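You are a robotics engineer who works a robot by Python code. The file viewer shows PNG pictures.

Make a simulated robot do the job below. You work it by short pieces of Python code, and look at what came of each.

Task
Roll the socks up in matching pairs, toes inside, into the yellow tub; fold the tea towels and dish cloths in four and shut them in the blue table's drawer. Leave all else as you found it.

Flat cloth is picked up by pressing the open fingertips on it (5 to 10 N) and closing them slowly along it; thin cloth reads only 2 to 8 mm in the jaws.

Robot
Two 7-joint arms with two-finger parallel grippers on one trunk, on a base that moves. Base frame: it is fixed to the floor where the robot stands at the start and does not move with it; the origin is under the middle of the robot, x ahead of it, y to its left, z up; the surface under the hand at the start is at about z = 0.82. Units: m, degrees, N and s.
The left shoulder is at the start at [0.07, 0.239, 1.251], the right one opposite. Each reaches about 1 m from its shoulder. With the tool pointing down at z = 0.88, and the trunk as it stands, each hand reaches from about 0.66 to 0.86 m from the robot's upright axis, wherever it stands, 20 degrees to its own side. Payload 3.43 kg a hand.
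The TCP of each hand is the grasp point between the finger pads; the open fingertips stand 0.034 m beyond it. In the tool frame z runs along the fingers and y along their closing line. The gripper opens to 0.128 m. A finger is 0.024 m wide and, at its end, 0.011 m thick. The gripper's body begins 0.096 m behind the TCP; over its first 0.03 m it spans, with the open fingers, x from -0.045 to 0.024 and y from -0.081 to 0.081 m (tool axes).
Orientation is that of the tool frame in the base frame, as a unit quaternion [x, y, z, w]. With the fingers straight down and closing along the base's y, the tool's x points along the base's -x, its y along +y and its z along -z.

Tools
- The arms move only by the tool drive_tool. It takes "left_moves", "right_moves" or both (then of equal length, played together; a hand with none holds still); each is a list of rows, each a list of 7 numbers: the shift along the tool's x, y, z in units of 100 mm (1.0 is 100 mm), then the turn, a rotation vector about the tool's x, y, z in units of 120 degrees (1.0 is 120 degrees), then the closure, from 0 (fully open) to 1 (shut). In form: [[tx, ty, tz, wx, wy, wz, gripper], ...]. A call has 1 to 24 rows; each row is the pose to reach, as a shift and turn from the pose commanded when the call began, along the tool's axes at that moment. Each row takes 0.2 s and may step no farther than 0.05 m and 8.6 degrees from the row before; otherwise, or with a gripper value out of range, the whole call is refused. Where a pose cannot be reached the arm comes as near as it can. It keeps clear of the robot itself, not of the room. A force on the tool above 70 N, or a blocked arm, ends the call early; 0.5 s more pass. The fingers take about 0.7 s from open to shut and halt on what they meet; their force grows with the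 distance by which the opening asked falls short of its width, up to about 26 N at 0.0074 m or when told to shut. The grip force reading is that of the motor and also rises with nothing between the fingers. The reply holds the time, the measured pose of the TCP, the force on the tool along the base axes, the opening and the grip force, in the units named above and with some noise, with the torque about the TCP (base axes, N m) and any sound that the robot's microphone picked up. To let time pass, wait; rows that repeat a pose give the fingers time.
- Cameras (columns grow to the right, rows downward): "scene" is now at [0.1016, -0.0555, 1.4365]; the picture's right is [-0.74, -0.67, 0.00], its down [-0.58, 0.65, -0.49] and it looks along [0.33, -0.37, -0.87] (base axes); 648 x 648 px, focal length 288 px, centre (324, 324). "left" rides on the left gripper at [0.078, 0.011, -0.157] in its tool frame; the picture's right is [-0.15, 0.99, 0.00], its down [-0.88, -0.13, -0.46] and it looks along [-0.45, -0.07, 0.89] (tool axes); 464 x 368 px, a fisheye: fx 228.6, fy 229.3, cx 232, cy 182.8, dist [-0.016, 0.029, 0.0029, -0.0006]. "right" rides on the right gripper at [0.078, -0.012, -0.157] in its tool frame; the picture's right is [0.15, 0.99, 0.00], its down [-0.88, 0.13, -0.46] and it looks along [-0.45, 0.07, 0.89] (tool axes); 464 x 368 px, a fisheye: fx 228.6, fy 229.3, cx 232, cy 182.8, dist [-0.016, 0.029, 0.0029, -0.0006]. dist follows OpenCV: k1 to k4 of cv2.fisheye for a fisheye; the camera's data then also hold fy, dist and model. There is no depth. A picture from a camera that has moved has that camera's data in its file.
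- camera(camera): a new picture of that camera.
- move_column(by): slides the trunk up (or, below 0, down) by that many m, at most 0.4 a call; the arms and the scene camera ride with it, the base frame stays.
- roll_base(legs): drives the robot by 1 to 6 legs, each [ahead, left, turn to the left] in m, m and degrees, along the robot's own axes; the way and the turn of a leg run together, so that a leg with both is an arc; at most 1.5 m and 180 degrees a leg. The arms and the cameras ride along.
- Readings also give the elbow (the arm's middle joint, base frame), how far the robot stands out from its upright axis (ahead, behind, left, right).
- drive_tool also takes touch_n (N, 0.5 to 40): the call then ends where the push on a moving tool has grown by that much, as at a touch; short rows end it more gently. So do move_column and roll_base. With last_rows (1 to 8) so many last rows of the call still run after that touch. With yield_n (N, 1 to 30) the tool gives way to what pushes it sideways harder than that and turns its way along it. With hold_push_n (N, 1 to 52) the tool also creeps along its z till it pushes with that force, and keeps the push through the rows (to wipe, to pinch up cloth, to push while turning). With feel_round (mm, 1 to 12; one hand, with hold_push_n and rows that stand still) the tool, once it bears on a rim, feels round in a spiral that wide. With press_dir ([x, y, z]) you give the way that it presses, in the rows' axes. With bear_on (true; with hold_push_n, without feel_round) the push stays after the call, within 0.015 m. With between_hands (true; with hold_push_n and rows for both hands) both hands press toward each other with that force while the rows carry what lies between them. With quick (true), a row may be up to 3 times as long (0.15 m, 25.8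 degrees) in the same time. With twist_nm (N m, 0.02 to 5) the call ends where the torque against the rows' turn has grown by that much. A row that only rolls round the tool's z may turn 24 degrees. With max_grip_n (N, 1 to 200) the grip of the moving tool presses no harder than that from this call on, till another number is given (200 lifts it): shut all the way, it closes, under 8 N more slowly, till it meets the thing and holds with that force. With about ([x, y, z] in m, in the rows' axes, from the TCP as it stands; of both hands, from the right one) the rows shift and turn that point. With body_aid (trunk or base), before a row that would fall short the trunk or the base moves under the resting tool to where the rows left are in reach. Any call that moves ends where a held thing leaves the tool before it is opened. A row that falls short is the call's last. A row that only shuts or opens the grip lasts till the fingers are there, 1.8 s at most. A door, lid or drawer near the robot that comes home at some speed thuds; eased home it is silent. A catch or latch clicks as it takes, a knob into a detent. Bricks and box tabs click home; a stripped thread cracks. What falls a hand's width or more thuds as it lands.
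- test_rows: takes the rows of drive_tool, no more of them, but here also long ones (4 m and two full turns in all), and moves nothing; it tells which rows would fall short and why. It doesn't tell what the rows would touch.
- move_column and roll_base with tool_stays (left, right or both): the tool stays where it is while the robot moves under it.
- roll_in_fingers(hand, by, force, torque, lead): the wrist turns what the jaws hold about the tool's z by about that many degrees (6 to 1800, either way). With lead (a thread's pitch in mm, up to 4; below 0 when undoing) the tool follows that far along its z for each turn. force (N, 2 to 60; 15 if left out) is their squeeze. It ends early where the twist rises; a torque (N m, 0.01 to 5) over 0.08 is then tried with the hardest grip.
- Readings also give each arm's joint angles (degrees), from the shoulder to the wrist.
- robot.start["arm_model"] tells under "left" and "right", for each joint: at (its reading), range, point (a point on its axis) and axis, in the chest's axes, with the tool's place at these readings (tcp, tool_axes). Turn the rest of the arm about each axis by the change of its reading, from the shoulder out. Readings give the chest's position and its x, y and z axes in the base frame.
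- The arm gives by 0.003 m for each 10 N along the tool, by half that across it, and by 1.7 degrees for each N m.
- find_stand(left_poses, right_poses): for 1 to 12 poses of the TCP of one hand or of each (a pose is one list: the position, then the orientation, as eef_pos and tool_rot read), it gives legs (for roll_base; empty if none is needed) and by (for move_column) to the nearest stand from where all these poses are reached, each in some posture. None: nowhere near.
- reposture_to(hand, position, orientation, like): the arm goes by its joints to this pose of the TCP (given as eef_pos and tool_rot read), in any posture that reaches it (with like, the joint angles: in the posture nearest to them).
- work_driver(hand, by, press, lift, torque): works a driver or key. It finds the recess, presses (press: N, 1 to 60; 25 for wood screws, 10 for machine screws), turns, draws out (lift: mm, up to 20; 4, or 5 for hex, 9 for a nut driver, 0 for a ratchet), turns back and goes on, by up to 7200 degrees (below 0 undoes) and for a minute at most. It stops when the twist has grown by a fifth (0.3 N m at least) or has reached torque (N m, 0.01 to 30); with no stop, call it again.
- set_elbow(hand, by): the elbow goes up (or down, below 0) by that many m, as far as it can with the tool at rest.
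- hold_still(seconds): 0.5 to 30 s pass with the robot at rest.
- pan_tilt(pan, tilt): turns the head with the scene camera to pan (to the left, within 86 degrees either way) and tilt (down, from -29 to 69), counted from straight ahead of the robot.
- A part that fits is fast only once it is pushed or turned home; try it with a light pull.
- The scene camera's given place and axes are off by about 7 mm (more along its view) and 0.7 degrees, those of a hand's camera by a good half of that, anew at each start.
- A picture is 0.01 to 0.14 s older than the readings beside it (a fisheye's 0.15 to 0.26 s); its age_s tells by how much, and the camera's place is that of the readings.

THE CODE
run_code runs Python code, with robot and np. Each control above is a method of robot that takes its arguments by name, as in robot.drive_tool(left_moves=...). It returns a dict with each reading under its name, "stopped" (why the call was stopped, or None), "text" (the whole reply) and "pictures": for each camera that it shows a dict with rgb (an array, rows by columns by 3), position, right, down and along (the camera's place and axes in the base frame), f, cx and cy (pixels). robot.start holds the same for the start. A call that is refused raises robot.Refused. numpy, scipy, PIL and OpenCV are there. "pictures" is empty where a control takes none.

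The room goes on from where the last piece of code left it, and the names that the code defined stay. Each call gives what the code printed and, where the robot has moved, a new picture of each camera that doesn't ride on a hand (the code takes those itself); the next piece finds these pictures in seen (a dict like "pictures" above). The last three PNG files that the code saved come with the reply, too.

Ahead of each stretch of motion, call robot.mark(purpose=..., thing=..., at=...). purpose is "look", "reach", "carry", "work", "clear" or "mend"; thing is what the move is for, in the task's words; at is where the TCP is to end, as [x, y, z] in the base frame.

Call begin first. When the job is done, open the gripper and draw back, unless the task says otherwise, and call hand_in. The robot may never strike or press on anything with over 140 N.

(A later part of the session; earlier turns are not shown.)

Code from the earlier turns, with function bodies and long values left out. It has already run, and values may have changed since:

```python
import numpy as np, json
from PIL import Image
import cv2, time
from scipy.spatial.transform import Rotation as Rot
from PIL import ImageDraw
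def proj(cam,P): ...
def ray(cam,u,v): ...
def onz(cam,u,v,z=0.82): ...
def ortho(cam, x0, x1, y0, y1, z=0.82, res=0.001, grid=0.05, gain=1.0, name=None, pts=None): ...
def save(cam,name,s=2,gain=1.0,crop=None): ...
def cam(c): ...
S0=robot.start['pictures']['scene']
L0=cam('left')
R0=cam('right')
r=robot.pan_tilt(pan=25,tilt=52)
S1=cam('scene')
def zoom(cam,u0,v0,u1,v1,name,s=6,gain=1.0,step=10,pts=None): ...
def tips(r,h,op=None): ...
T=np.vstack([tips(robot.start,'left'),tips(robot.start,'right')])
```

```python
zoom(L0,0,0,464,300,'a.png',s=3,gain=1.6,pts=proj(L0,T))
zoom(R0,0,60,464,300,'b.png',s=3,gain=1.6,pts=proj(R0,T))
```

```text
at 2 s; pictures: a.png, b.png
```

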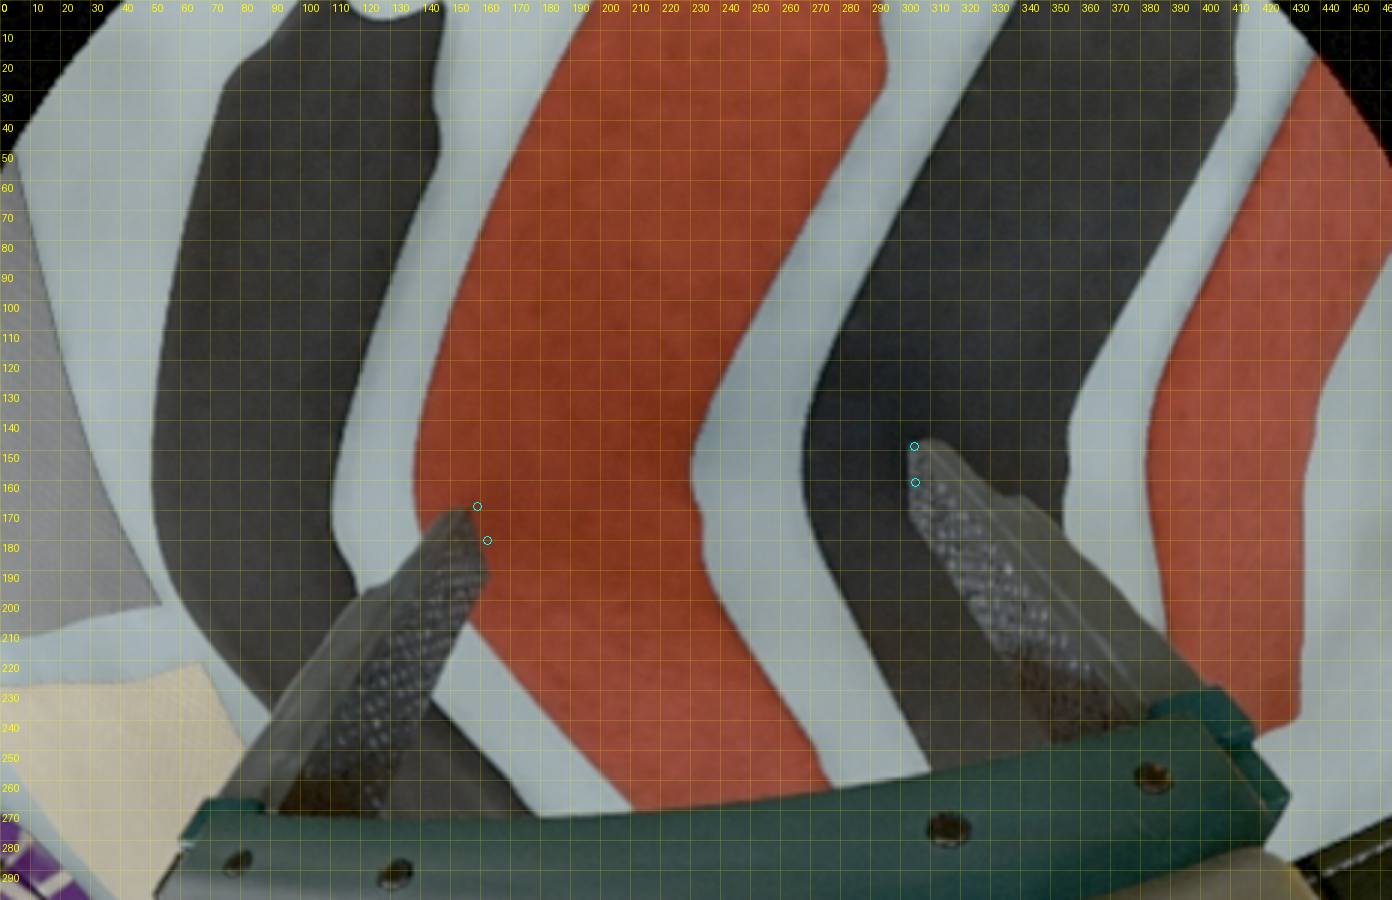

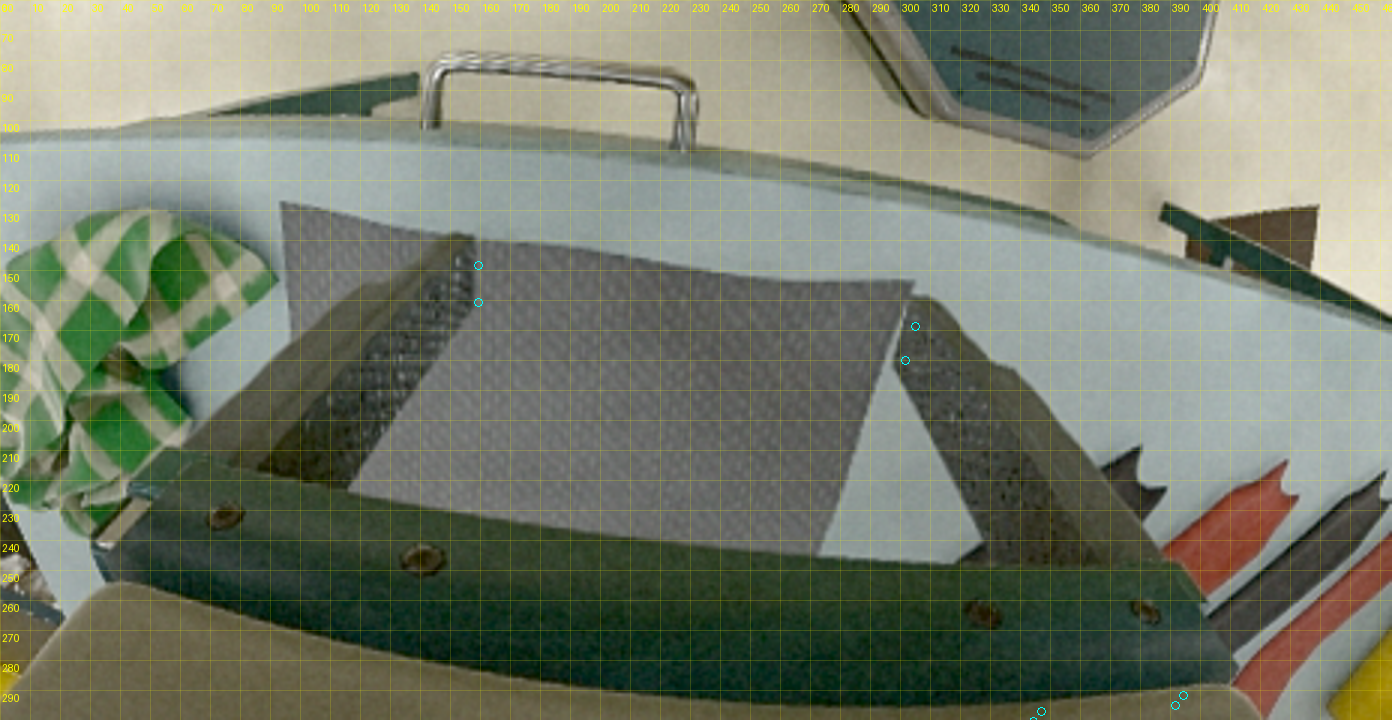

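```python
from scipy.optimize import least_squares
def corr(c,x):
    c=dict(c); A=np.stack([c['right'],c['down'],c['along']],1)
    U,_,Vt=np.linalg.svd(A); A=U@Vt
    c['position']=np.array(c['position'])+A@x[:3]
    B=A@Rot.from_rotvec(x[3:]).as_matrix()
    c['right'],c['down'],c['along']=B[:,0],B[:,1],B[:,2]
    return c
a=lambda x,y:(60+x/4,240+y/4); b=lambda x,y:(190+x/4,130+y/4); c_=lambda x,y:(270+x/3.5,280+y/3.5)
l=lambda x,y:(x/3,y/3); rr=lambda x,y:(x/3,60+y/3)
OBS=[] # (camtype, cam, name or known point, uv)
for n,uv in dict(r1A=a(197,1103),r1B=a(95,1128),b1A=a(455,856),b1B=a(362,878),r2A=a(668,651),r2B=a(584,669),b2A=a(852,475),b2B=a(774,491),
    beNL=b(257,549),beFL=b(30,368),grFL=b(293,566),grNL=b(587,801),grNR=b(839,548),beFR=b(288,208),beNR=b(517,352),grFR=b(554,367)).items(): OBS.append(('scene',S0,n,uv))
for n,uv in dict(r1A=c_(96,374),r1B=c_(66,323),b1A=c_(282,455),b1B=c_(245,396),r2A=c_(488,543),r2B=c_(441,478),b2A=c_(722,644),b2B=c_(663,569),
    beNL=c_(1013,390),beFL=c_(1010,108),grFL=c_(1026,434),grNL=c_(1033,910)).items(): OBS.append(('scene',S1,n,uv))
for n,uv in dict(grFL=l(163,604),beNL=l(201,662),b2B=l(445,0)).items(): OBS.append(('left',L0,n,uv))
for n,uv in dict(grNR=rr(280,201),grNL=rr(915,281),b2A=rr(1141,446),b2B=rr(1167,487),r2A=rr(1287,459),r2B=rr(1299,496),b1A=rr(1385,471)).items(): OBS.append(('right',R0,n,uv))
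def toolpt(r,h,q):
    return np.array(r[h+'_eef_pos'])+Rot.from_quat(r[h+'_tool_rot']).apply(q)
st=robot.start; o=0.064
KN=[('scene',S0,toolpt(st,'left',[0,o+.003,.033]),a(415,449),1.2),('scene',S0,toolpt(st,'left',[0,-o-.003,.033]),a(614,288),1.2),
    ('scene',S0,toolpt(st,'right',[0,o+.003,.033]),b(622,724),1.2),('scene',S0,toolpt(st,'right',[0,-o-.003,.033]),b(770,581),1.2),
    ('scene',S1,toolpt(st,'left',[0,o+.003,.033]),c_(538,266),1.2),('scene',S1,toolpt(st,'left',[0,-o-.003,.033]),c_(752,340),1.2),
    ('scene',S1,toolpt(st,'right',[0,o+.003,.033]),c_(1190,938),2),
    ('left',L0,toolpt(st,'left',[0,o,.033]),l(908,480),1.5),('left',L0,toolpt(st,'left',[0,-o,.033]),l(481,540),1.5),
    ('right',R0,toolpt(st,'right',[0,o,.033]),rr(902,332),1.5),('right',R0,toolpt(st,'right',[0,-o,.033]),rr(474,270),1.5)]
def bundle(zprior=(0.82,0.01),verbose=True):
    names=sorted({o[2] for o in OBS}); P0=[]
    for n in names:
        o=[o for o in OBS if o[2]==n][0]; P0+=list(onz(o[1],*o[3])[:2])
    idx=dict(scene=0,left=6,right=12)
    def res(x):
        R=[]
        for t,cm,n,uv in OBS:
            i=names.index(n); P=np.r_[x[19+2*i:21+2*i],x[18]]
            R+=list((proj(corr(cm,x[idx[t]:idx[t]+6]),P)-uv)/0.6)
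        for t,cm,P,uv,s in KN: R+=list((proj(corr(cm,x[idx[t]:idx[t]+6]),P)-uv)/s)
        R+=list(x[0:3]/[.007,.007,.012])+list(x[3:6]/np.radians(.7))
        for i in (6,12): R+=list(x[i:i+3]/[.004,.004,.006])+list(x[i+3:i+6]/np.radians(.4))
        R.append((x[18]-zprior[0])/zprior[1])
        return np.array(R)
    s=least_squares(res,np.r_[np.zeros(18),.82,P0],x_scale=0.01)
    x=s.x
    if verbose:
        for t,i in idx.items(): print(t,np.round(x[i:i+3]*1000,1),np.round(np.degrees(x[i+3:i+6]),2))
        print('z',x[18],'cost',s.cost,len(s.fun)); print(np.round(s.fun,1))
    return {t:x[i:i+6] for t,i in idx.items()},x[18],{n:x[19+2*i:21+2*i] for i,n in enumerate(names)}
CAL,ZT,PTS=bundle()
for n,p in PTS.items(): print(n,np.round(p,3))
ortho(corr(S0,CAL['scene']),0.15,1.0,-1.15,0.55,z=ZT,res=0.0012,name='o.png');
ortho(corr(S1,CAL['scene']),0.25,0.9,-0.5,0.5,z=ZT,res=0.001,name='o1.png');
ortho(corr(L0,CAL['left']),0.25,0.9,-0.5,0.5,z=ZT,res=0.001,name='ol.png');
```

```text
scene [ -5.5 -12.2  -1.9] [ 0.2  -0.51  0.42]
left [ 0.7 -4.2  7. ] [ 0.15 -0.02  0.08]
right [1.2 3.1 6. ] [-0.46  0.15  0.05]
z 0.8247345264068515 cost 24.024622664024612 117
[ 0.3 -0.2 -0.2  0.2  0.2 -0.3 -0.4 -0.1  0.6  0.1 -0.2  0.3  0.2  0.1
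  0.1  0.5 -0.3 -0.1  0.2  0.2  0.2  0.4  0.6  0.5  0.3  0.8  0.   0.
  0.   0.   0.   0.  -0.5 -0.3  0.6  0.2 -0.1 -0.7  0.1  0.5 -0.1 -0.2
  0.2  0.3 -0.2 -0.6 -0.6  1.   0.2 -0.7  0.1 -0.3 -0.1  0.   0.  -0.1
 -0.1  0.2 -0.2 -0.5 -0.1  0.2 -0.2  0.3 -0.   0.3 -0.3 -0.6 -0.   0.9
  0.3  0.4 -0.2  0.2  0.3 -0.6 -0.2 -2.5 -1.9 -0.2  1.1 -0.1 -0.6  0.8
  0.7 -1.1 -2.  -1.6  0.8  1.7  0.   0.   0.9 -0.4 -0.4 -1.3  1.1 -0.3
 -0.8 -1.7 -0.2  0.3 -0.7  0.6  0.2 -1.1  1.2  0.4 -0.1  0.2  0.3  0.8
  1.  -1.1  0.4  0.1  0.5]
b1A [0.379 0.098]
b1B [0.405 0.135]
b2A [ 0.38  -0.171]
b2B [ 0.406 -0.134]
beFL [ 0.895 -0.331]
beFR [ 0.893 -0.599]
beNL [ 0.623 -0.326]
beNR [ 0.62  -0.595]
grFL [ 0.591 -0.332]
grFR [ 0.587 -0.601]
grNL [ 0.317 -0.327]
grNR [ 0.316 -0.594]
r1A [0.378 0.235]
r1B [0.403 0.271]
r2A [ 0.379 -0.036]
r2B [0.406 0.001]
at 2 s; pictures: o.png, o1.png, ol.png
```

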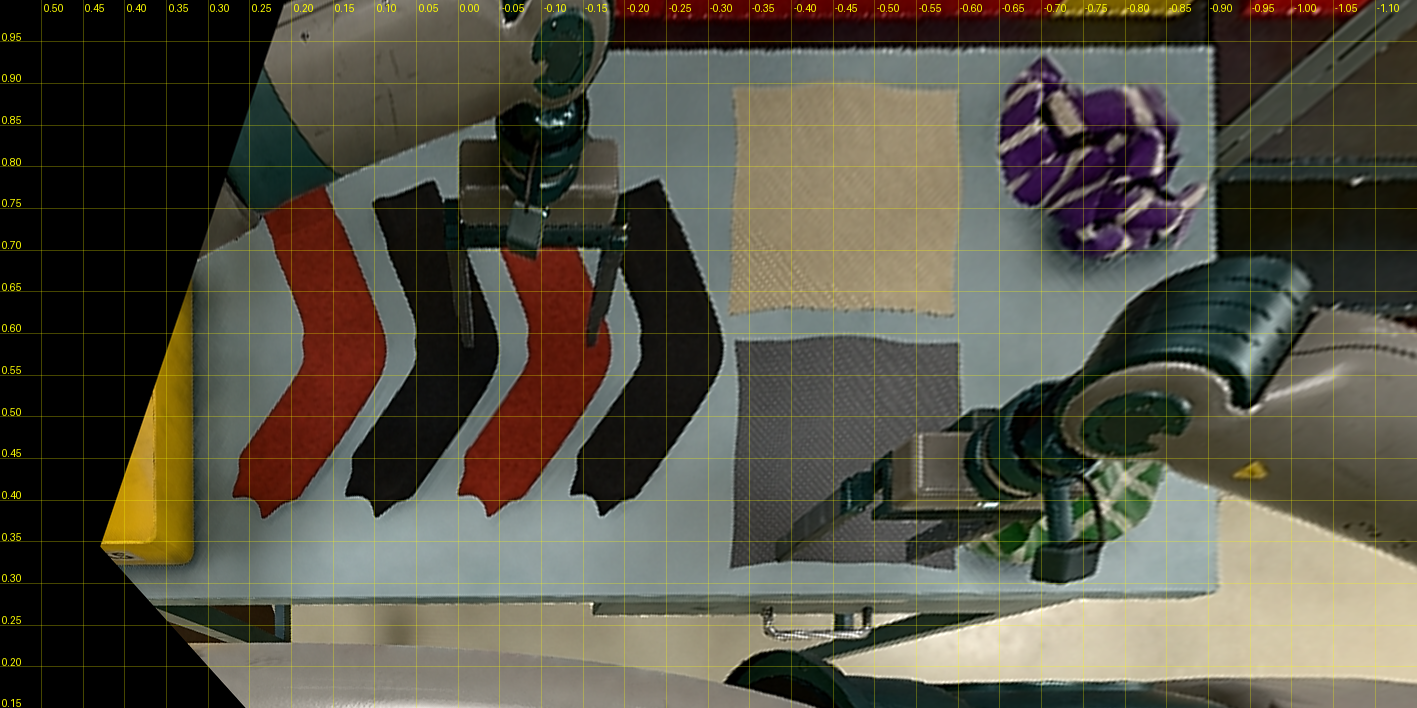

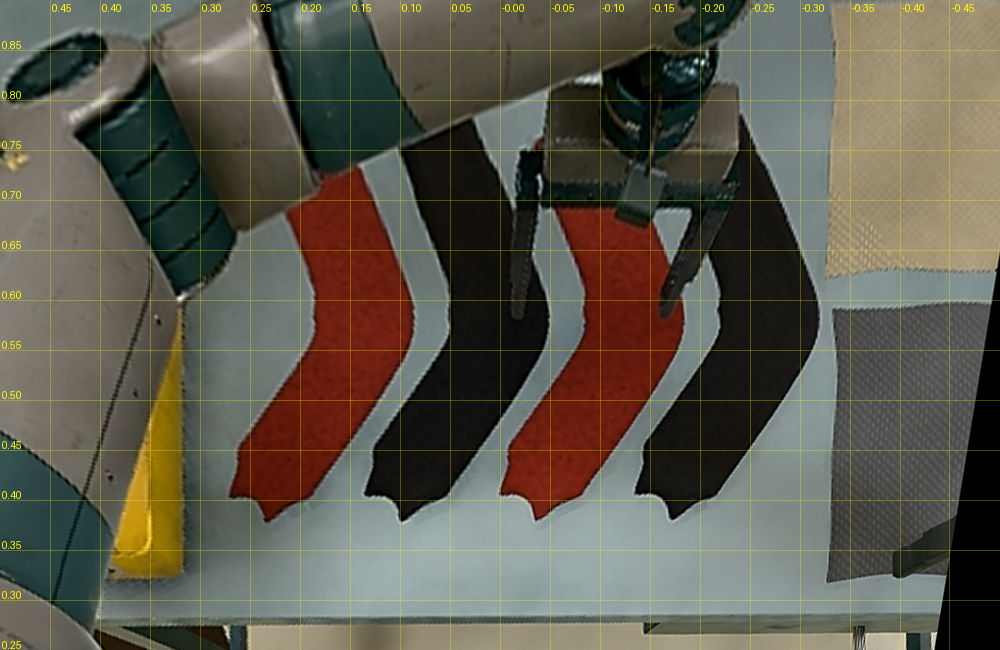

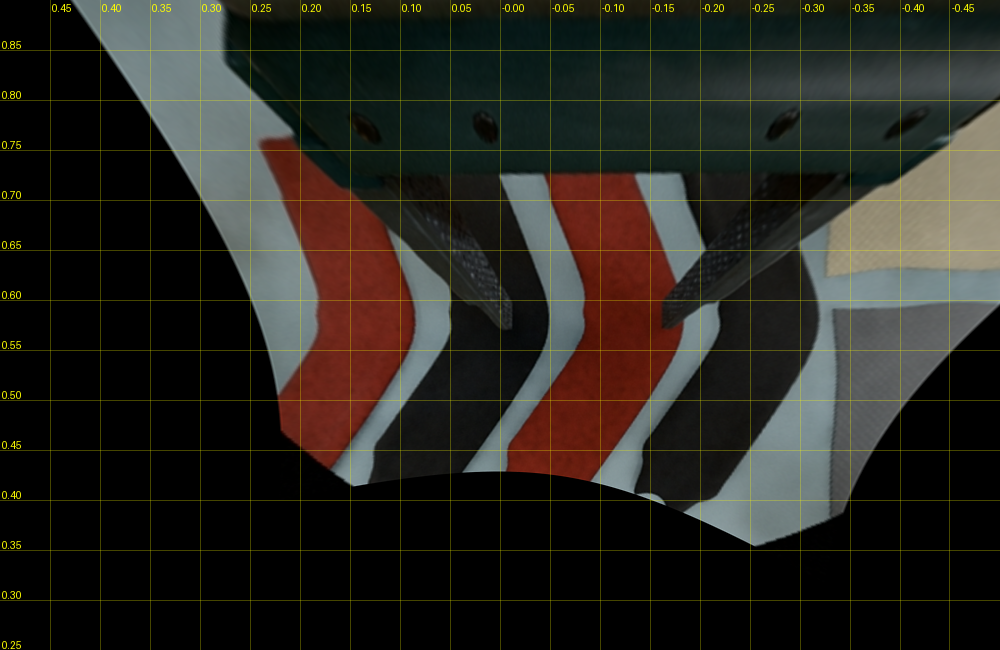

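```python
AM=robot.start['arm_model']
def fk_chest(h,q,full=False):
    m=AM[h]; R=np.eye(3); t=np.zeros(3); pts=[]; axs=[]
    for i in range(7):
        ax=np.array(m['axis'][i]); ax=ax/np.linalg.norm(ax); p=np.array(m['point'][i])
        pts.append(R@p+t); axs.append(R@ax)
        th=np.radians(q[i]-m['at'][i]); K=np.array([[0,-ax[2],ax[1]],[ax[2],0,-ax[0]],[-ax[1],ax[0],0]])
        Ri=np.eye(3)+np.sin(th)*K+(1-np.cos(th))*K@K
        t=R@(p-Ri@p)+t; R=R@Ri
    A=np.array(m['tool_axes']).T
    P=R@np.array(m['tcp'])+t
    if full: return P,R@A,np.array(pts),np.array(axs)
    return P,R@A
def chest(r): return np.array(r['chest position']),np.array(r['chest axes']).T
def fk(h,q,ch):
    P,R=fk_chest(h,q); return ch[0]+ch[1]@P,ch[1]@R
def ik(h,P,R,q0,ch,iters=60,center=0.15,qref=None):
    Pc=ch[1].T@(np.asarray(P)-ch[0]); Rc=ch[1].T@R
    lim=np.array(AM[h]['range'],float); q=np.array(q0,float); mid=lim.mean(1); half=(lim[:,1]-lim[:,0])/2
    for it in range(iters):
        p,Rm,pts,axs=fk_chest(h,q,True)
        e=np.r_[Pc-p,0.25*Rot.from_matrix(Rc@Rm.T).as_rotvec()]
        J=np.vstack([np.cross(axs,p-pts).T,0.25*axs.T])
        w=np.ones(7)
        for _ in range(3):
            Jw=J*w; Ji=(Jw.T@np.linalg.inv(Jw@Jw.T+1e-4*np.eye(6)))*w[:,None]
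            dq=Ji@e
            if center and it<iters-8:
                g=-center*((q-mid)/half)**5; dq=dq+w*((np.eye(7)-Ji@J)@g)
            dq=np.degrees(dq); s=np.abs(dq).max()
            if s>15: dq*=15/s
            hit=((q+dq>lim[:,1])|(q+dq<lim[:,0]))&(w>0)&((q>=lim[:,1]-1e-6)|(q<=lim[:,0]+1e-6))
            if not hit.any(): break
            w[hit]=0
        q=np.clip(q+dq,lim[:,0],lim[:,1])
        if np.abs(dq).max()<0.02 and np.linalg.norm(e)<3e-4: break
    p,Rm=fk_chest(h,q)
    return q,np.linalg.norm(Pc-p),np.degrees(np.linalg.norm(Rot.from_matrix(Rc@Rm.T).as_rotvec()))
def margin(h,q):
    lim=np.array(AM[h]['range'],float); return np.minimum(q-lim[:,0],lim[:,1]-q)
RD=np.diag([-1.,1.,-1.])
def Rz(a): return Rot.from_euler('z',a,degrees=True).as_matrix()
def Rax(ax,a): ax=np.asarray(ax,float); return Rot.from_rotvec(ax/np.linalg.norm(ax)*np.radians(a)).as_matrix()
def down(yaw): return Rz(yaw)@RD   # yaw 0: closing along y, camera on the robot's side
ST=r
for h in ('left','right'):
    print(fk(h,ST[h+'_joint angles'],chest(ST))[0],ST[h+'_eef_pos'])
def mkchest(x=0,y=0,z=1.25,hd=0): return np.array([x,y,z]),Rz(hd)
for zc in (1.25,1.35,1.45):
  for h,q0 in (('left',ST['left_joint angles']),('right',ST['right_joint angles'])):
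    for P in ([.45,.08,.856],[.45,-.2,.856],[.72,.05,.856],[.72,-.23,.856],[.72,.19,.856],[.45,.22,.856]):
        q,ep,er=ik(h,P,down(0),q0,mkchest(z=zc),iters=100)
        print(zc,h,P,np.round(q),round(ep,3),round(er,1))
```

```text
[ 0.56973146 -0.08202619  0.88651476] [0.5725, -0.0844, 0.8847]
[ 0.30996952 -0.41639883  0.92615616] [0.3124, -0.4183, 0.9237]
1.25 left [0.45, 0.08, 0.856] [ 75.  28. -99. 120.  70. -83.  94.] 0.0 0.0
1.25 left [0.45, -0.2, 0.856] [ 74. -10. -98.  86.  75. -84.  98.] 0.0 0.0
1.25 left [0.72, 0.05, 0.856] [ 75.  10. -88.  59.  78. -82.  50.] 0.0 0.0
1.25 left [0.72, -0.23, 0.856] [ 74. -23. -85.  25.  73. -75.  49.] 0.038 6.5
1.25 left [0.72, 0.19, 0.856] [ 75.  25. -88.  67.  79. -81.  43.] 0.0 0.0
1.25 left [0.45, 0.22, 0.856] [ 70.  48. -94. 126.  69. -83.  79.] 0.0 0.0
1.25 right [0.45, 0.08, 0.856] [  80.    6. -104.  105. -104.   78.  -78.] 0.0 0.0
1.25 right [0.45, -0.2, 0.856] [  74.   46.  -98.  125. -111.   81.  -98.] 0.0 0.0
1.25 right [0.72, 0.05, 0.856] [  79.   -3.  -96.   45.  -94.   78. -130.] 0.0 0.0
1.25 right [0.72, -0.23, 0.856] [  79.   29.  -96.   68.  -94.   76. -140.] 0.0 0.0
1.25 right [0.72, 0.19, 0.856] [  76.  -23.  -90.   21. -100.   76. -135.] 0.018 3.7
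1.25 right [0.45, 0.22, 0.856] [  78.  -13. -102.   83. -101.   80.  -82.] 0.0 0.0
1.35 left [0.45, 0.08, 0.856] [ 60.  27. -96. 112.  58. -83.  88.] 0.0 0.0
1.35 left [0.45, -0.2, 0.856] [ 60. -10. -95.  78.  61. -85.  91.] 0.0 0.0
1.35 left [0.72, 0.05, 0.856] [ 65.   5. -81.  47.  68. -78.  42.] 0.0 0.0
1.35 left [0.72, -0.23, 0.856] [ 65. -23. -82.  22.  63. -67.  48.] 0.05 9.2
1.35 left [0.72, 0.19, 0.856] [ 64.  20. -81.  57.  70. -77.  37.] 0.0 0.0
1.35 left [0.45, 0.22, 0.856] [ 55.  46. -89. 117.  57. -80.  73.] 0.0 0.0
1.35 right [0.45, 0.08, 0.856] [  68.    5. -106.   97. -114.   76.  -83.] 0.0 0.0
1.35 right [0.45, -0.2, 0.856] [  61.   44.  -98.  116. -121.   76. -102.] 0.0 0.0
1.35 right [0.72, 0.05, 0.856] [  69.  -10.  -95.   27.  -99.   72. -140.] 0.0 0.0
1.35 right [0.72, -0.23, 0.856] [  71.   24.  -96.   57.  -98.   69. -145.] 0.0 0.0
1.35 right [0.72, 0.19, 0.856] [  68.  -23.  -90.   18. -106.   67. -137.] 0.033 6.4
1.35 right [0.45, 0.22, 0.856] [  66.  -13. -103.   75. -111.   77.  -87.] 0.0 0.0
1.45 left [0.45, 0.08, 0.856] [ 47.  25. -90.  99.  48. -79.  78.] 0.0 0.0
1.45 left [0.45, -0.2, 0.856] [ 47. -12. -90.  64.  48. -80.  80.] 0.0 0.0
1.45 left [0.72, 0.05, 0.856] [ 59. -10. -70.  10.  59. -65.  22.] 0.001 0.2
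1.45 left [0.72, -0.23, 0.856] [ 58. -23. -83.  18.  60. -56.  46.] 0.075 12.2
1.45 left [0.72, 0.19, 0.856] [ 56.  11. -73.  37.  62. -70.  25.] 0.0 0.0
1.45 left [0.45, 0.22, 0.856] [ 42.  42. -83. 104.  49. -75.  66.] 0.0 0.0
1.45 right [0.45, 0.08, 0.856] [  58.    4. -106.   84. -122.   71.  -89.] 0.0 0.0
1.45 right [0.45, -0.2, 0.856] [  52.   40.  -98.  104. -128.   68. -106.] 0.0 0.0
1.45 right [0.72, 0.05, 0.856] [  60.  -20.  -85.    2. -108.   62. -155.] 0.033 0.8
1.45 right [0.72, -0.23, 0.856] [  62.   16.  -94.   37.  -98.   62. -156.] 0.0 0.0
1.45 right [0.72, 0.19, 0.856] [  59.  -23.  -88.    9. -111.   60. -141.] 0.092 5.0
1.45 right [0.45, 0.22, 0.856] [  55.  -16. -104.   60. -119.   72.  -95.] 0.0 0.0
at 2 s; pictures: none, as the robot has not moved
```

```python
from scipy.interpolate import PchipInterpolator
from scipy.spatial.transform import Slerp, RotationSpline
W=0.128
GR={'left':0.0,'right':0.0}
def upd(r):
    global ST
    if 'left_eef_pos' in r: ST=r
    return r
def pose(h): return np.array(ST[h+'_eef_pos']),Rot.from_quat(ST[h+'_tool_rot']).as_matrix()
def g_of(op): return float(np.clip(1-op/W,0,1))
def cmdpose(h,F=None):
    p,R=pose(h)
    if F is not None:
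        Ft=R.T@np.asarray(F); p=p-R@(Ft*np.array([.00015,.00015,.0003]))
    return p,R
def torows(h,seq,base=None):
    p0,R0=base if base is not None else pose(h); rows=[]; prev=np.zeros(3)
    for p,R,g in seq:
        rv=Rot.from_matrix(R0.T@R).as_rotvec(); a=np.linalg.norm(rv)
        if a>1e-6:
            cands=[rv/a*(a+2*np.pi*k) for k in (-2,-1,0,1)]; rv=min(cands,key=lambda c:np.linalg.norm(c-prev))
        prev=rv
        rows.append([float(v) for v in np.r_[R0.T@(np.asarray(p)-p0)/0.1,np.degrees(rv)/120,np.clip(g,0,1)]])
    return rows
def plan(wps,v=0.04,w=7.5,ease=True,n=None,start=None,dg=0.25):
    """wps: {hand:[(pos,R,opening or None),...]} same count for both hands. returns {hand:[(p,R,g)]}"""
    K={}
    for h,L in wps.items():
        p,R=(start or {}).get(h,pose(h))[:2]; g=GR[h] if not(start and h in start and len(start[h])>2) else start[h][2]; k=[(p,R,g)]
        for it in L:
            p=k[-1][0] if it[0] is None else np.array(it[0],float); R=k[-1][1] if it[1] is None else it[1]
            g=k[-1][2] if (len(it)<3 or it[2] is None) else g_of(it[2]); k.append((p,R,g))
        K[h]=k
    m=len(next(iter(K.values())))
    seg=np.array([max(max(np.linalg.norm(k[i+1][0]-k[i][0])/v,np.degrees(Rot.from_matrix(k[i][1].T@k[i+1][1]).magnitude())/w,abs(k[i+1][2]-k[i][2])/dg,0.05) for k in K.values()) for i in range(m-1)])
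    s=np.r_[0,np.cumsum(seg)]; N=n or max(1,int(np.ceil(s[-1]+(1 if ease else 0))))
    while True:
        t=np.arange(1,N+1)/N
        if ease and N>=3:
            a=min(0.5,1.5/N); tt=np.linspace(0,1,1001); vel=np.minimum(1,np.minimum(tt,1-tt)/a+0.15); cs=np.r_[0,np.cumsum(vel[1:])]; t=np.interp(t,tt,cs/cs[-1])
        u=np.clip(t*s[-1],0,s[-1]); out={}; ok=True
        for h,k in K.items():
            P=PchipInterpolator(s,np.array([x[0] for x in k]))(u); Rs=Slerp(s,Rot.from_matrix([x[1] for x in k]))(u).as_matrix(); G=np.interp(u,s,[x[2] for x in k])
            out[h]=list(zip(P,Rs,G))
            PP=np.vstack([k[0][0],P]); RR=Rot.from_matrix(np.concatenate([[k[0][1]],Rs]))
            if np.linalg.norm(np.diff(PP,axis=0),axis=1).max()>0.048 or np.degrees((RR[:-1].inv()*RR[1:]).magnitude()).max()>8.2: ok=False
        if ok: return out
        N+=1
def brief(r=None):
    r=r or ST
    for h in ('left','right'):
        R=Rot.from_quat(r[h+'_tool_rot']).as_matrix()
        print(h,r[h+'_eef_pos'],'z',np.round(R[:,2],2),'y',np.round(R[:,1],2),'F',r[h+'_ft_force'],'op',r[h+'_opening'],'gf',r[h+'_grasp_force'],'q',r['%s_joint angles'%h])
    known=set(robot.start.keys())
    ex=[l for l in r['text'].split('\n') if l.split(':')[0] not in known]
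    print('t',r['time_s'],'stopped',r['stopped'],ex)
def run(seqs,base=None,quiet=False,**kw):
    N=len(next(iter(seqs.values()))); nc=int(np.ceil(N/24)); edges=np.round(np.linspace(0,N,nc+1)).astype(int)
    for c in range(nc):
        a,b=edges[c],edges[c+1]
        args={h+'_moves':torows(h,s[a:b],(base or {}).get(h) if c==0 else None) for h,s in seqs.items()}
        r=upd(robot.drive_tool(**args,**kw))
        for h,s in seqs.items(): GR[h]=float(s[b-1][2])
        if r['stopped']: break
    if not quiet: brief(r)
    return r
def test(seqs,step=None):
    N=len(next(iter(seqs.values()))); idx=np.unique(np.round(np.linspace(0,N-1,min(N,24))).astype(int))
    r=robot.test_rows(**{h+'_moves':torows(h,[s[i] for i in idx]) for h,s in seqs.items()})
    print(N,'rows:',r['text']); return r
def go(v=0.04,w=7.5,ease=True,n=None,dg=0.25,base=None,**kw):
    wps={h:kw.pop(h) for h in ('left','right') if h in kw}
    return run(plan(wps,v,w,ease,n,dg=dg),base=base,**kw)
def cc(c):
    return corr(robot.camera(camera=c)['pictures'][c],CAL[c])
def hd(a): return np.array([np.cos(np.radians(a)),np.sin(np.radians(a)),0.])
def P3(p,z): return np.array([p[0],p[1],z])
AF,AL=-33.4,19.8
TOE=np.array([0.395,-0.020,0]); CUF=np.array([0.772,-0.073,0])
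pf=TOE+0.055*hd(AF); pl=CUF-0.05*hd(AL)
Rf=down(AF+90); Rl=down(AL-90)
sq=plan(dict(left=[(P3(pl,0.895),Rl,0.06),(P3(pl,0.868),Rl,0.06)],right=[(P3(pf+[-.01,-.03,0],0.90),Rf,0.06),(P3(pf,0.868),Rf,0.06)]))
test(sq)
D=np.array([0,.27,0])
sq2=plan(dict(left=[(P3(pl,0.868),Rl,0.06),(P3(pl-.03*hd(AL),0.96),Rl,0.06),(P3(pl-.03*hd(AL)+D,0.86),Rl,0.06)],right=[(P3(pf,0.868),Rf,0.06),(P3(pf+.03*hd(AF),0.96),Rf,0.06),(P3(pf+.03*hd(AF)+D,0.86),Rf,0.06)]))
r=test(sq2); print(r.keys())
```

```text
12 rows: right hand would fall short: row 1, 2, 3, 4, 5 (row 1: joint 4 at its end (1 is at the shoulder); short by 0.01 m and 1.0 degrees; the last pose is in reach with the trunk moved by -0.05 m; with body_aid the robot looks for a place from which the rows are in reach)
31 rows: right hand would fall short: row 1, 2, 3, 4, 5, 6 (row 1: joint 4 at its end (1 is at the shoulder); short by 0.013 m and 1.0 degrees; the last pose is in reach with the trunk moved by 0.15 m; with body_aid the robot looks for a place from which the rows are in reach)
dict_keys(['stopped', 'text', 'right hand would fall short', 'pictures'])
at 2 s; pictures: scene
```

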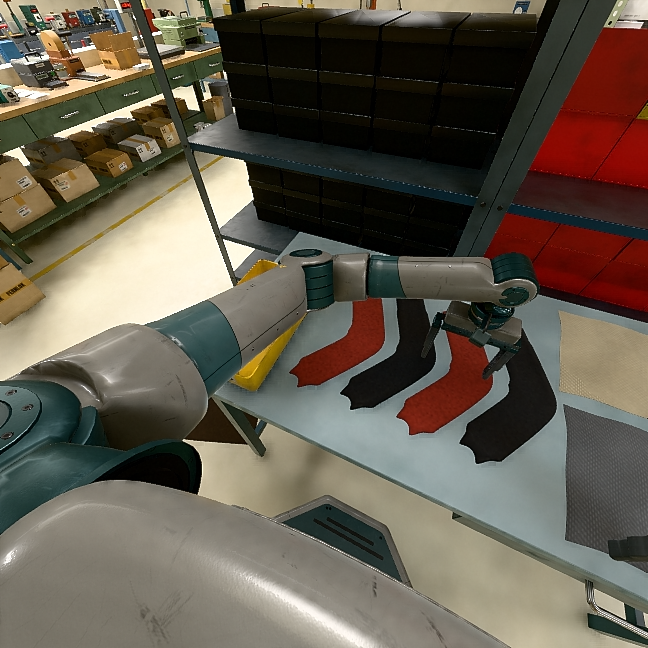

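```python
Lp,_=pose('left')
wl=[(P3(Lp+(pl-Lp)*.4,0.893),down(-28),0.10),(P3(pl,0.888),Rl,0.06),(P3(pl,0.870),Rl,0.06)]
wr=[([0.42,-0.30,0.915],down(22),0.10),(P3(pf+[0,-.02,0],0.892),Rf,0.06),(P3(pf,0.870),Rf,0.06)]
sq=plan(dict(left=wl,right=wr))
r=test(sq)
if 'fall short' not in r['text']:
    robot.mark(purpose="reach", thing="red sock", at=list(P3(pl,0.858)))
    run(sq)
    L=cc('left'); Rr=cc('right'); save(L,'l.png',gain=1.4); save(Rr,'r.png',gain=1.4)
```

```text
12 rows: every row is in reach
left [0.7239, -0.0894, 0.8717] z [ 0. -0. -1.] y [0.94 0.34 0.  ] F [-0.6, -1.1, 0.4] op 0.06 gf 0.1 q [74.9, -8.3, -81.6, 41.6, 72.0, -85.3, -20.8]
right [0.4398, -0.0496, 0.8705] z [ 0. -0. -1.] y [-0.83  0.55 -0.  ] F [-0.3, -0.5, 0.8] op 0.06 gf 0.1 q [64.5, 24.1, -85.1, 122.0, -113.2, 97.6, -141.0]
t 5.6 stopped None ["left joints allow a turn about the tool's z of: [150.0, -200.0]", "right joints allow a turn about the tool's z of: [320.0, -30.0]"]
at 6 s; pictures: scene, l.png, r.png
```

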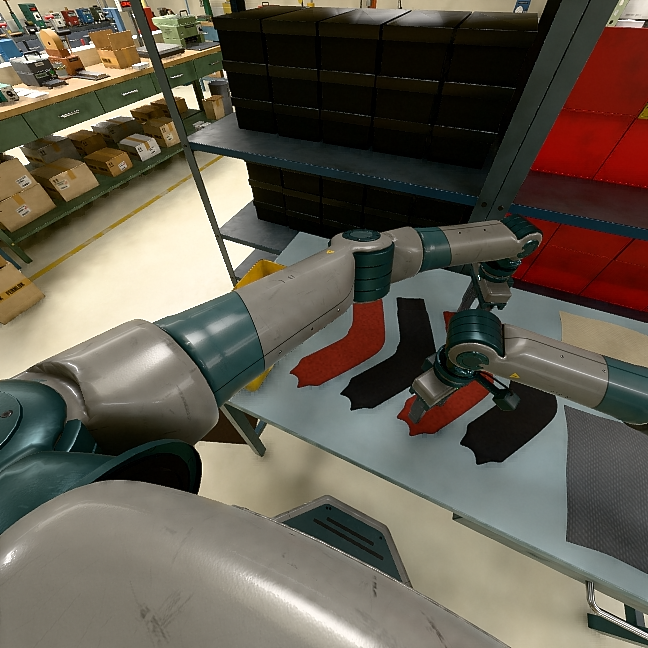

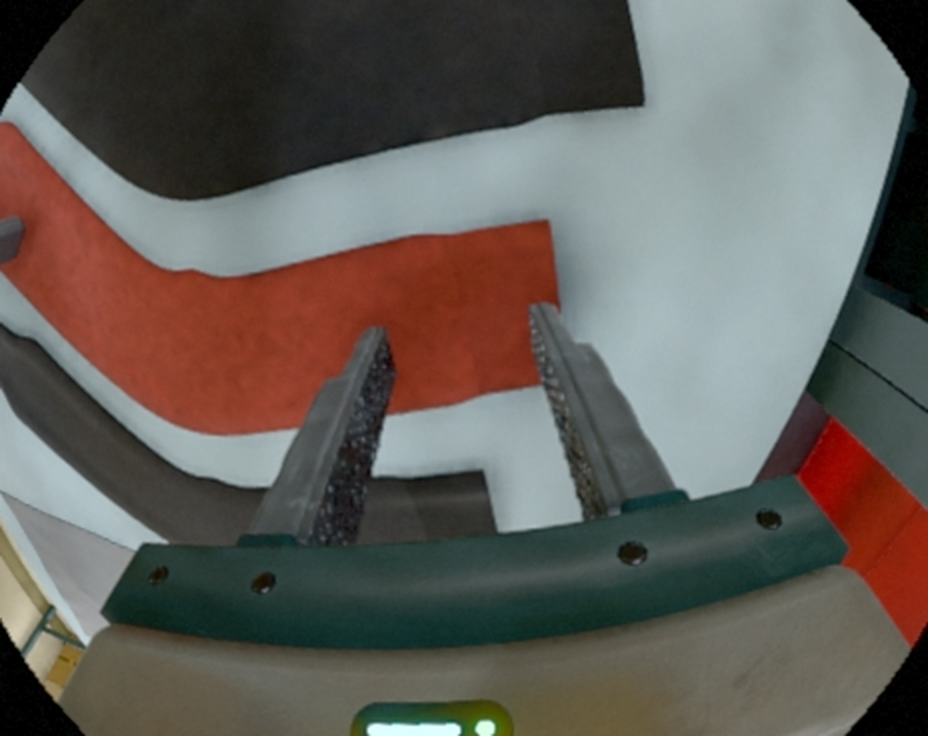

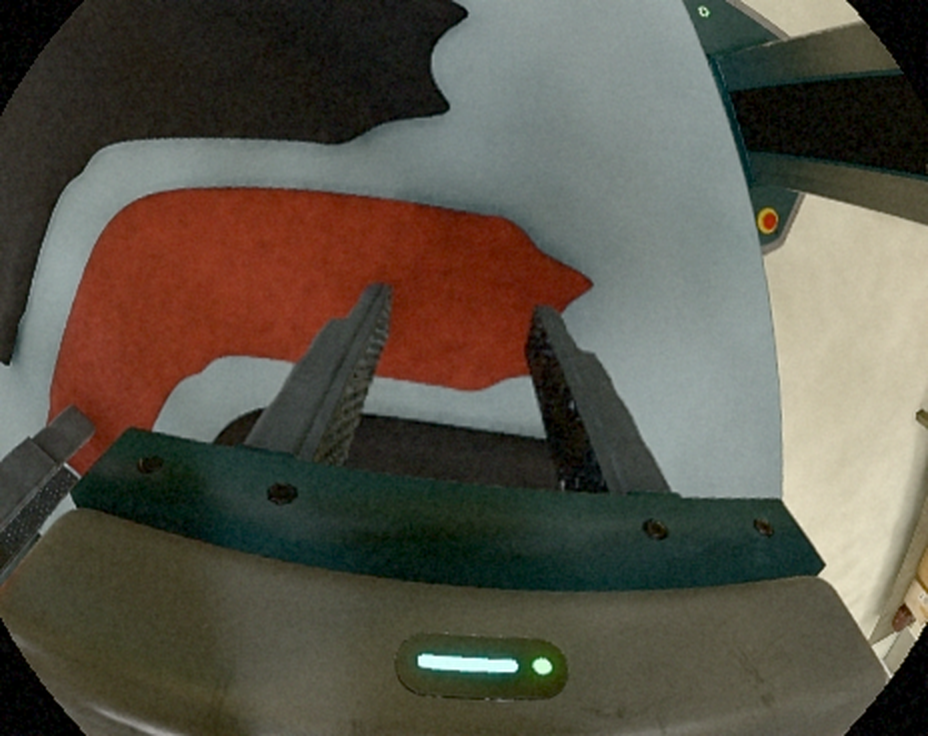

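```python
def tipsxy(h,op=None):
    p,R=pose(h); o=ST[h+'_opening'] if op is None else op
    return [p+R@np.array([sx*.01,sy*(o/2+d),.034]) for sy in (-1,1) for sx in (-1,1) for d in (0,.008)]
ortho(L,0.55,0.87,-0.25,0.15,z=ZT,res=0.0005,name='l.png',pts=tipsxy('left'),gain=1.3)
ortho(Rr,0.30,0.66,-0.28,0.12,z=ZT,res=0.0005,name='r.png',pts=tipsxy('right'),gain=1.3);
```

```text
at 6 s; pictures: l.png, r.png
```

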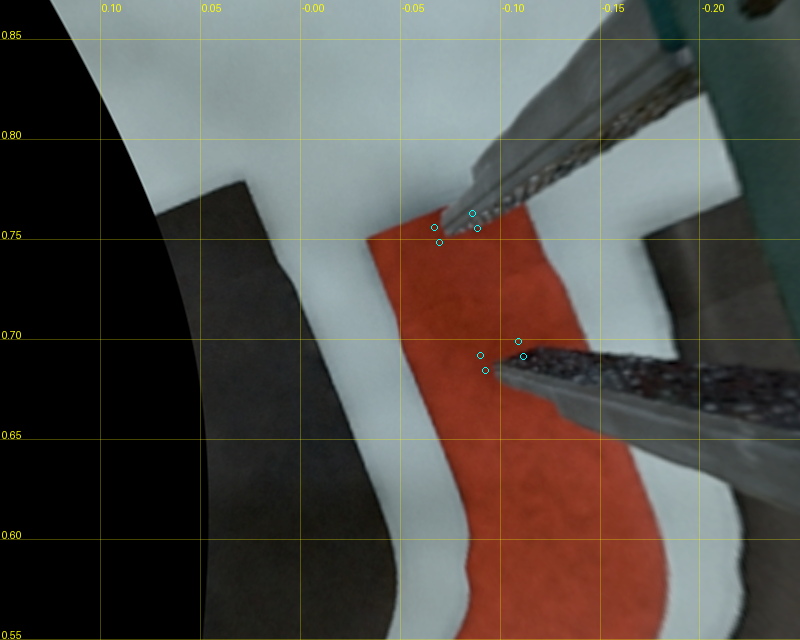

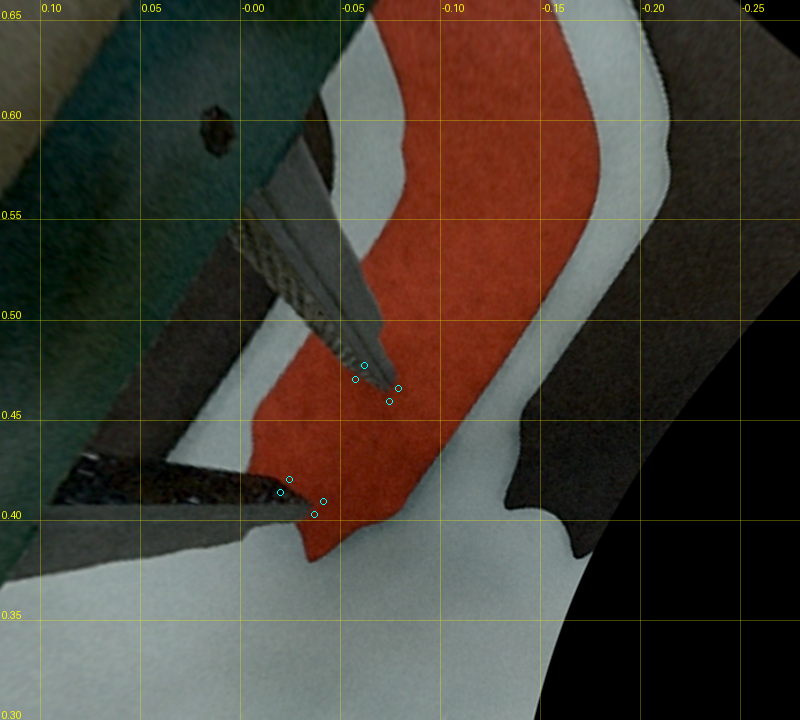

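```python
pl=pl-0.014*hd(AL); pf=pf+0.004*hd(AF)
F0={h:np.array(ST[h+'_ft_force']) for h in ('left','right')}
go(left=[(P3(pl,0.861),Rl,0.06)],right=[(P3(pf,0.861),Rf,0.06)],n=2)
robot.mark(purpose="work", thing="red sock", at=list(P3(pl,0.856)))
g=g_of(0.06)
r=upd(robot.drive_tool(left_moves=[[0,0,0,0,0,0,g]]*5,right_moves=[[0,0,0,0,0,0,g]]*5,hold_push_n=7)); brief()
```

```text
left [0.7119, -0.0943, 0.8614] z [ 0. -0. -1.] y [0.94 0.34 0.  ] F [0.3, -0.9, 0.2] op 0.06 gf 0.1 q [73.7, -7.5, -82.0, 44.9, 71.2, -85.2, -18.3]
right [0.4445, -0.0533, 0.8611] z [-0.  0. -1.] y [-0.84  0.55  0.  ] F [-0.6, 0.1, 1.4] op 0.06 gf 0.0 q [63.9, 24.9, -85.4, 120.9, -113.8, 96.1, -143.1]
t 6.5 stopped None ["left joints allow a turn about the tool's z of: [150.0, -200.0]", "right joints allow a turn about the tool's z of: [320.0, -30.0]"]
left [0.7115, -0.094, 0.8565] z [ 0. -0. -1.] y [0.94 0.34 0.  ] F [0.3, -0.1, 8.8] op 0.06 gf 0.0 q [73.3, -7.8, -82.0, 43.9, 70.9, -84.8, -18.9]
right [0.4442, -0.0524, 0.8572] z [-0.  0. -1.] y [-0.84  0.55  0.  ] F [-0.9, -0.9, 1.8] op 0.06 gf 0.1 q [63.6, 24.9, -85.7, 120.5, -114.3, 95.7, -143.4]
t 7.6 stopped None ['left_mean force: [0.25, -0.7, 3.69]', 'right_mean force: [-0.5, -0.05, 1.51]', "left joints allow a turn about the tool's z of: [150.0, -200.0]", "right joints allow a turn about the tool's z of: [320.0, -30.0]"]
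at 8 s; pictures: scene
```

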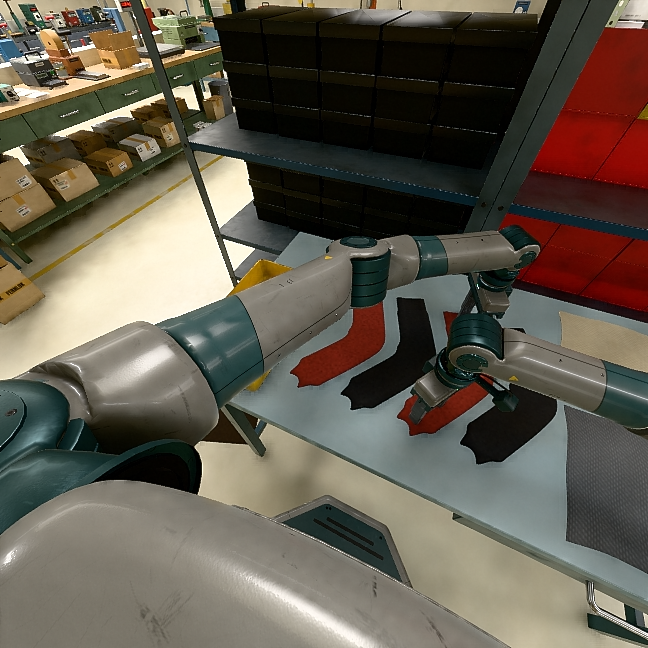

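```python
def pinchrows(op0,side,n=7,pre=3,post=2,opend=0.0):
    rows=[[0,0,0,0,0,0,g_of(op0)]]*pre
    for i in range(1,n+1):
        op=op0+(opend-op0)*i/n; rows.append([0,side*(op0-max(op,0.004))/2/0.1,0,0,0,0,g_of(op)])
    return rows+[rows[-1]]*post
rows=pinchrows(0.06,-1)
r=upd(robot.drive_tool(left_moves=rows,right_moves=rows,hold_push_n=7)); brief()
GR['left']=GR['right']=1.0
L=cc('left'); Rr=cc('right'); save(L,'l.png',gain=1.4); save(Rr,'r.png',gain=1.4)
```

```text
left [0.6854, -0.1038, 0.8567] z [ 0.01  0.   -1.  ] y [0.94 0.34 0.01] F [1.7, -0.5, 6.6] op 0.0048 gf 25.8 q [72.3, -6.0, -82.2, 52.1, 69.8, -86.4, -12.7]
right [0.4672, -0.0669, 0.8561] z [ 0.  0. -1.] y [-0.84  0.55 -0.  ] F [-2.3, 0.5, 7.9] op 0.0048 gf 26.1 q [64.4, 26.7, -85.3, 118.0, -113.8, 94.2, -147.5]
t 10.3 stopped None ['left_mean force: [1.67, -0.25, 6.89]', 'right_mean force: [-2.17, 0.56, 7.15]', "left joints allow a turn about the tool's z of: [160.0, -190.0]", "right joints allow a turn about the tool's z of: [330.0, -30.0]"]
at 10 s; pictures: scene, l.png, r.png
```

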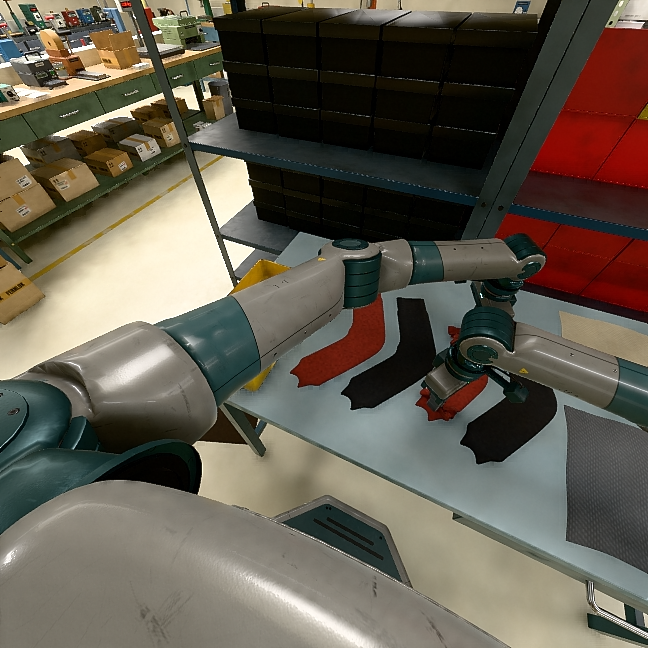

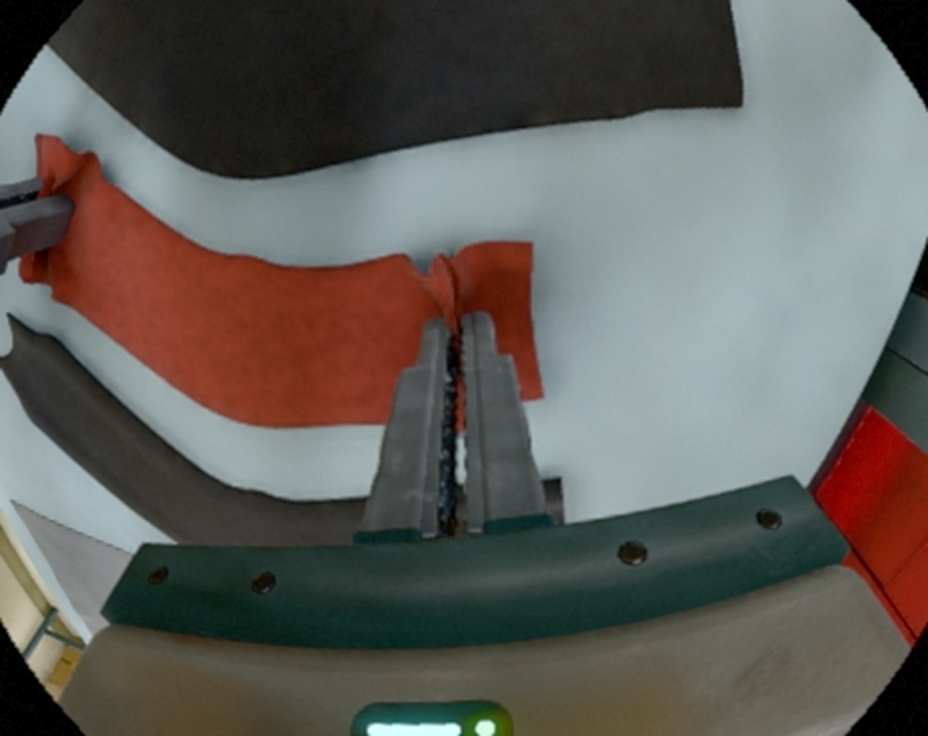

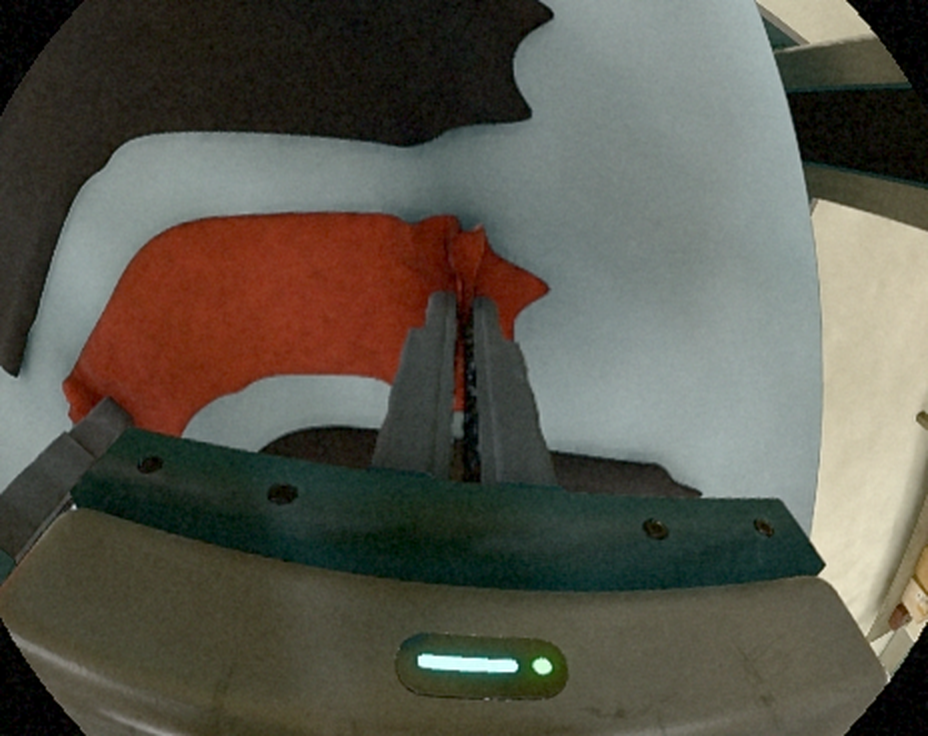

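```python
PL0,RL0=pose('left'); PR0,RR0=pose('right')
D=np.array([-0.002,0.2705,0]); U=np.array([0,0,1.])
robot.mark(purpose="carry", thing="red sock", at=list(PL0+D+0.004*U))
def both(offs): return dict(left=[(PL0+np.array(o),Rl,None) for o in offs],right=[(PR0+np.array(o),Rf,None) for o in offs])
sq=plan(both([0.05*U,0.085*U+0.2*D,0.085*U+0.8*D]),v=0.03)
test(sq)
run(sq,base={h:cmdpose(h,ST[h+'_ft_force']) for h in ('left','right')})
L=cc('left'); Rr=cc('right'); save(L,'l.png',gain=1.4); save(Rr,'r.png',gain=1.4)
```

```text
11 rows: every row is in reach
left [0.6845, 0.1134, 0.9389] z [-0.01 -0.   -1.  ] y [ 0.94  0.34 -0.01] F [0.2, -0.2, 0.2] op 0.0048 gf 25.8 q [75.1, 22.4, -76.2, 80.8, 75.2, -95.5, -14.1]
right [0.4664, 0.1496, 0.9411] z [ 0. -0. -1.] y [-0.83  0.55 -0.  ] F [-0.8, -0.1, 1.5] op 0.0048 gf 25.8 q [75.7, -2.6, -85.8, 98.1, -104.0, 96.7, -137.0]
t 13.9 stopped None ["left joints allow a turn about the tool's z of: [150.0, -190.0]", "right joints allow a turn about the tool's z of: [310.0, -30.0]"]
at 14 s; pictures: scene, l.png, r.png
```

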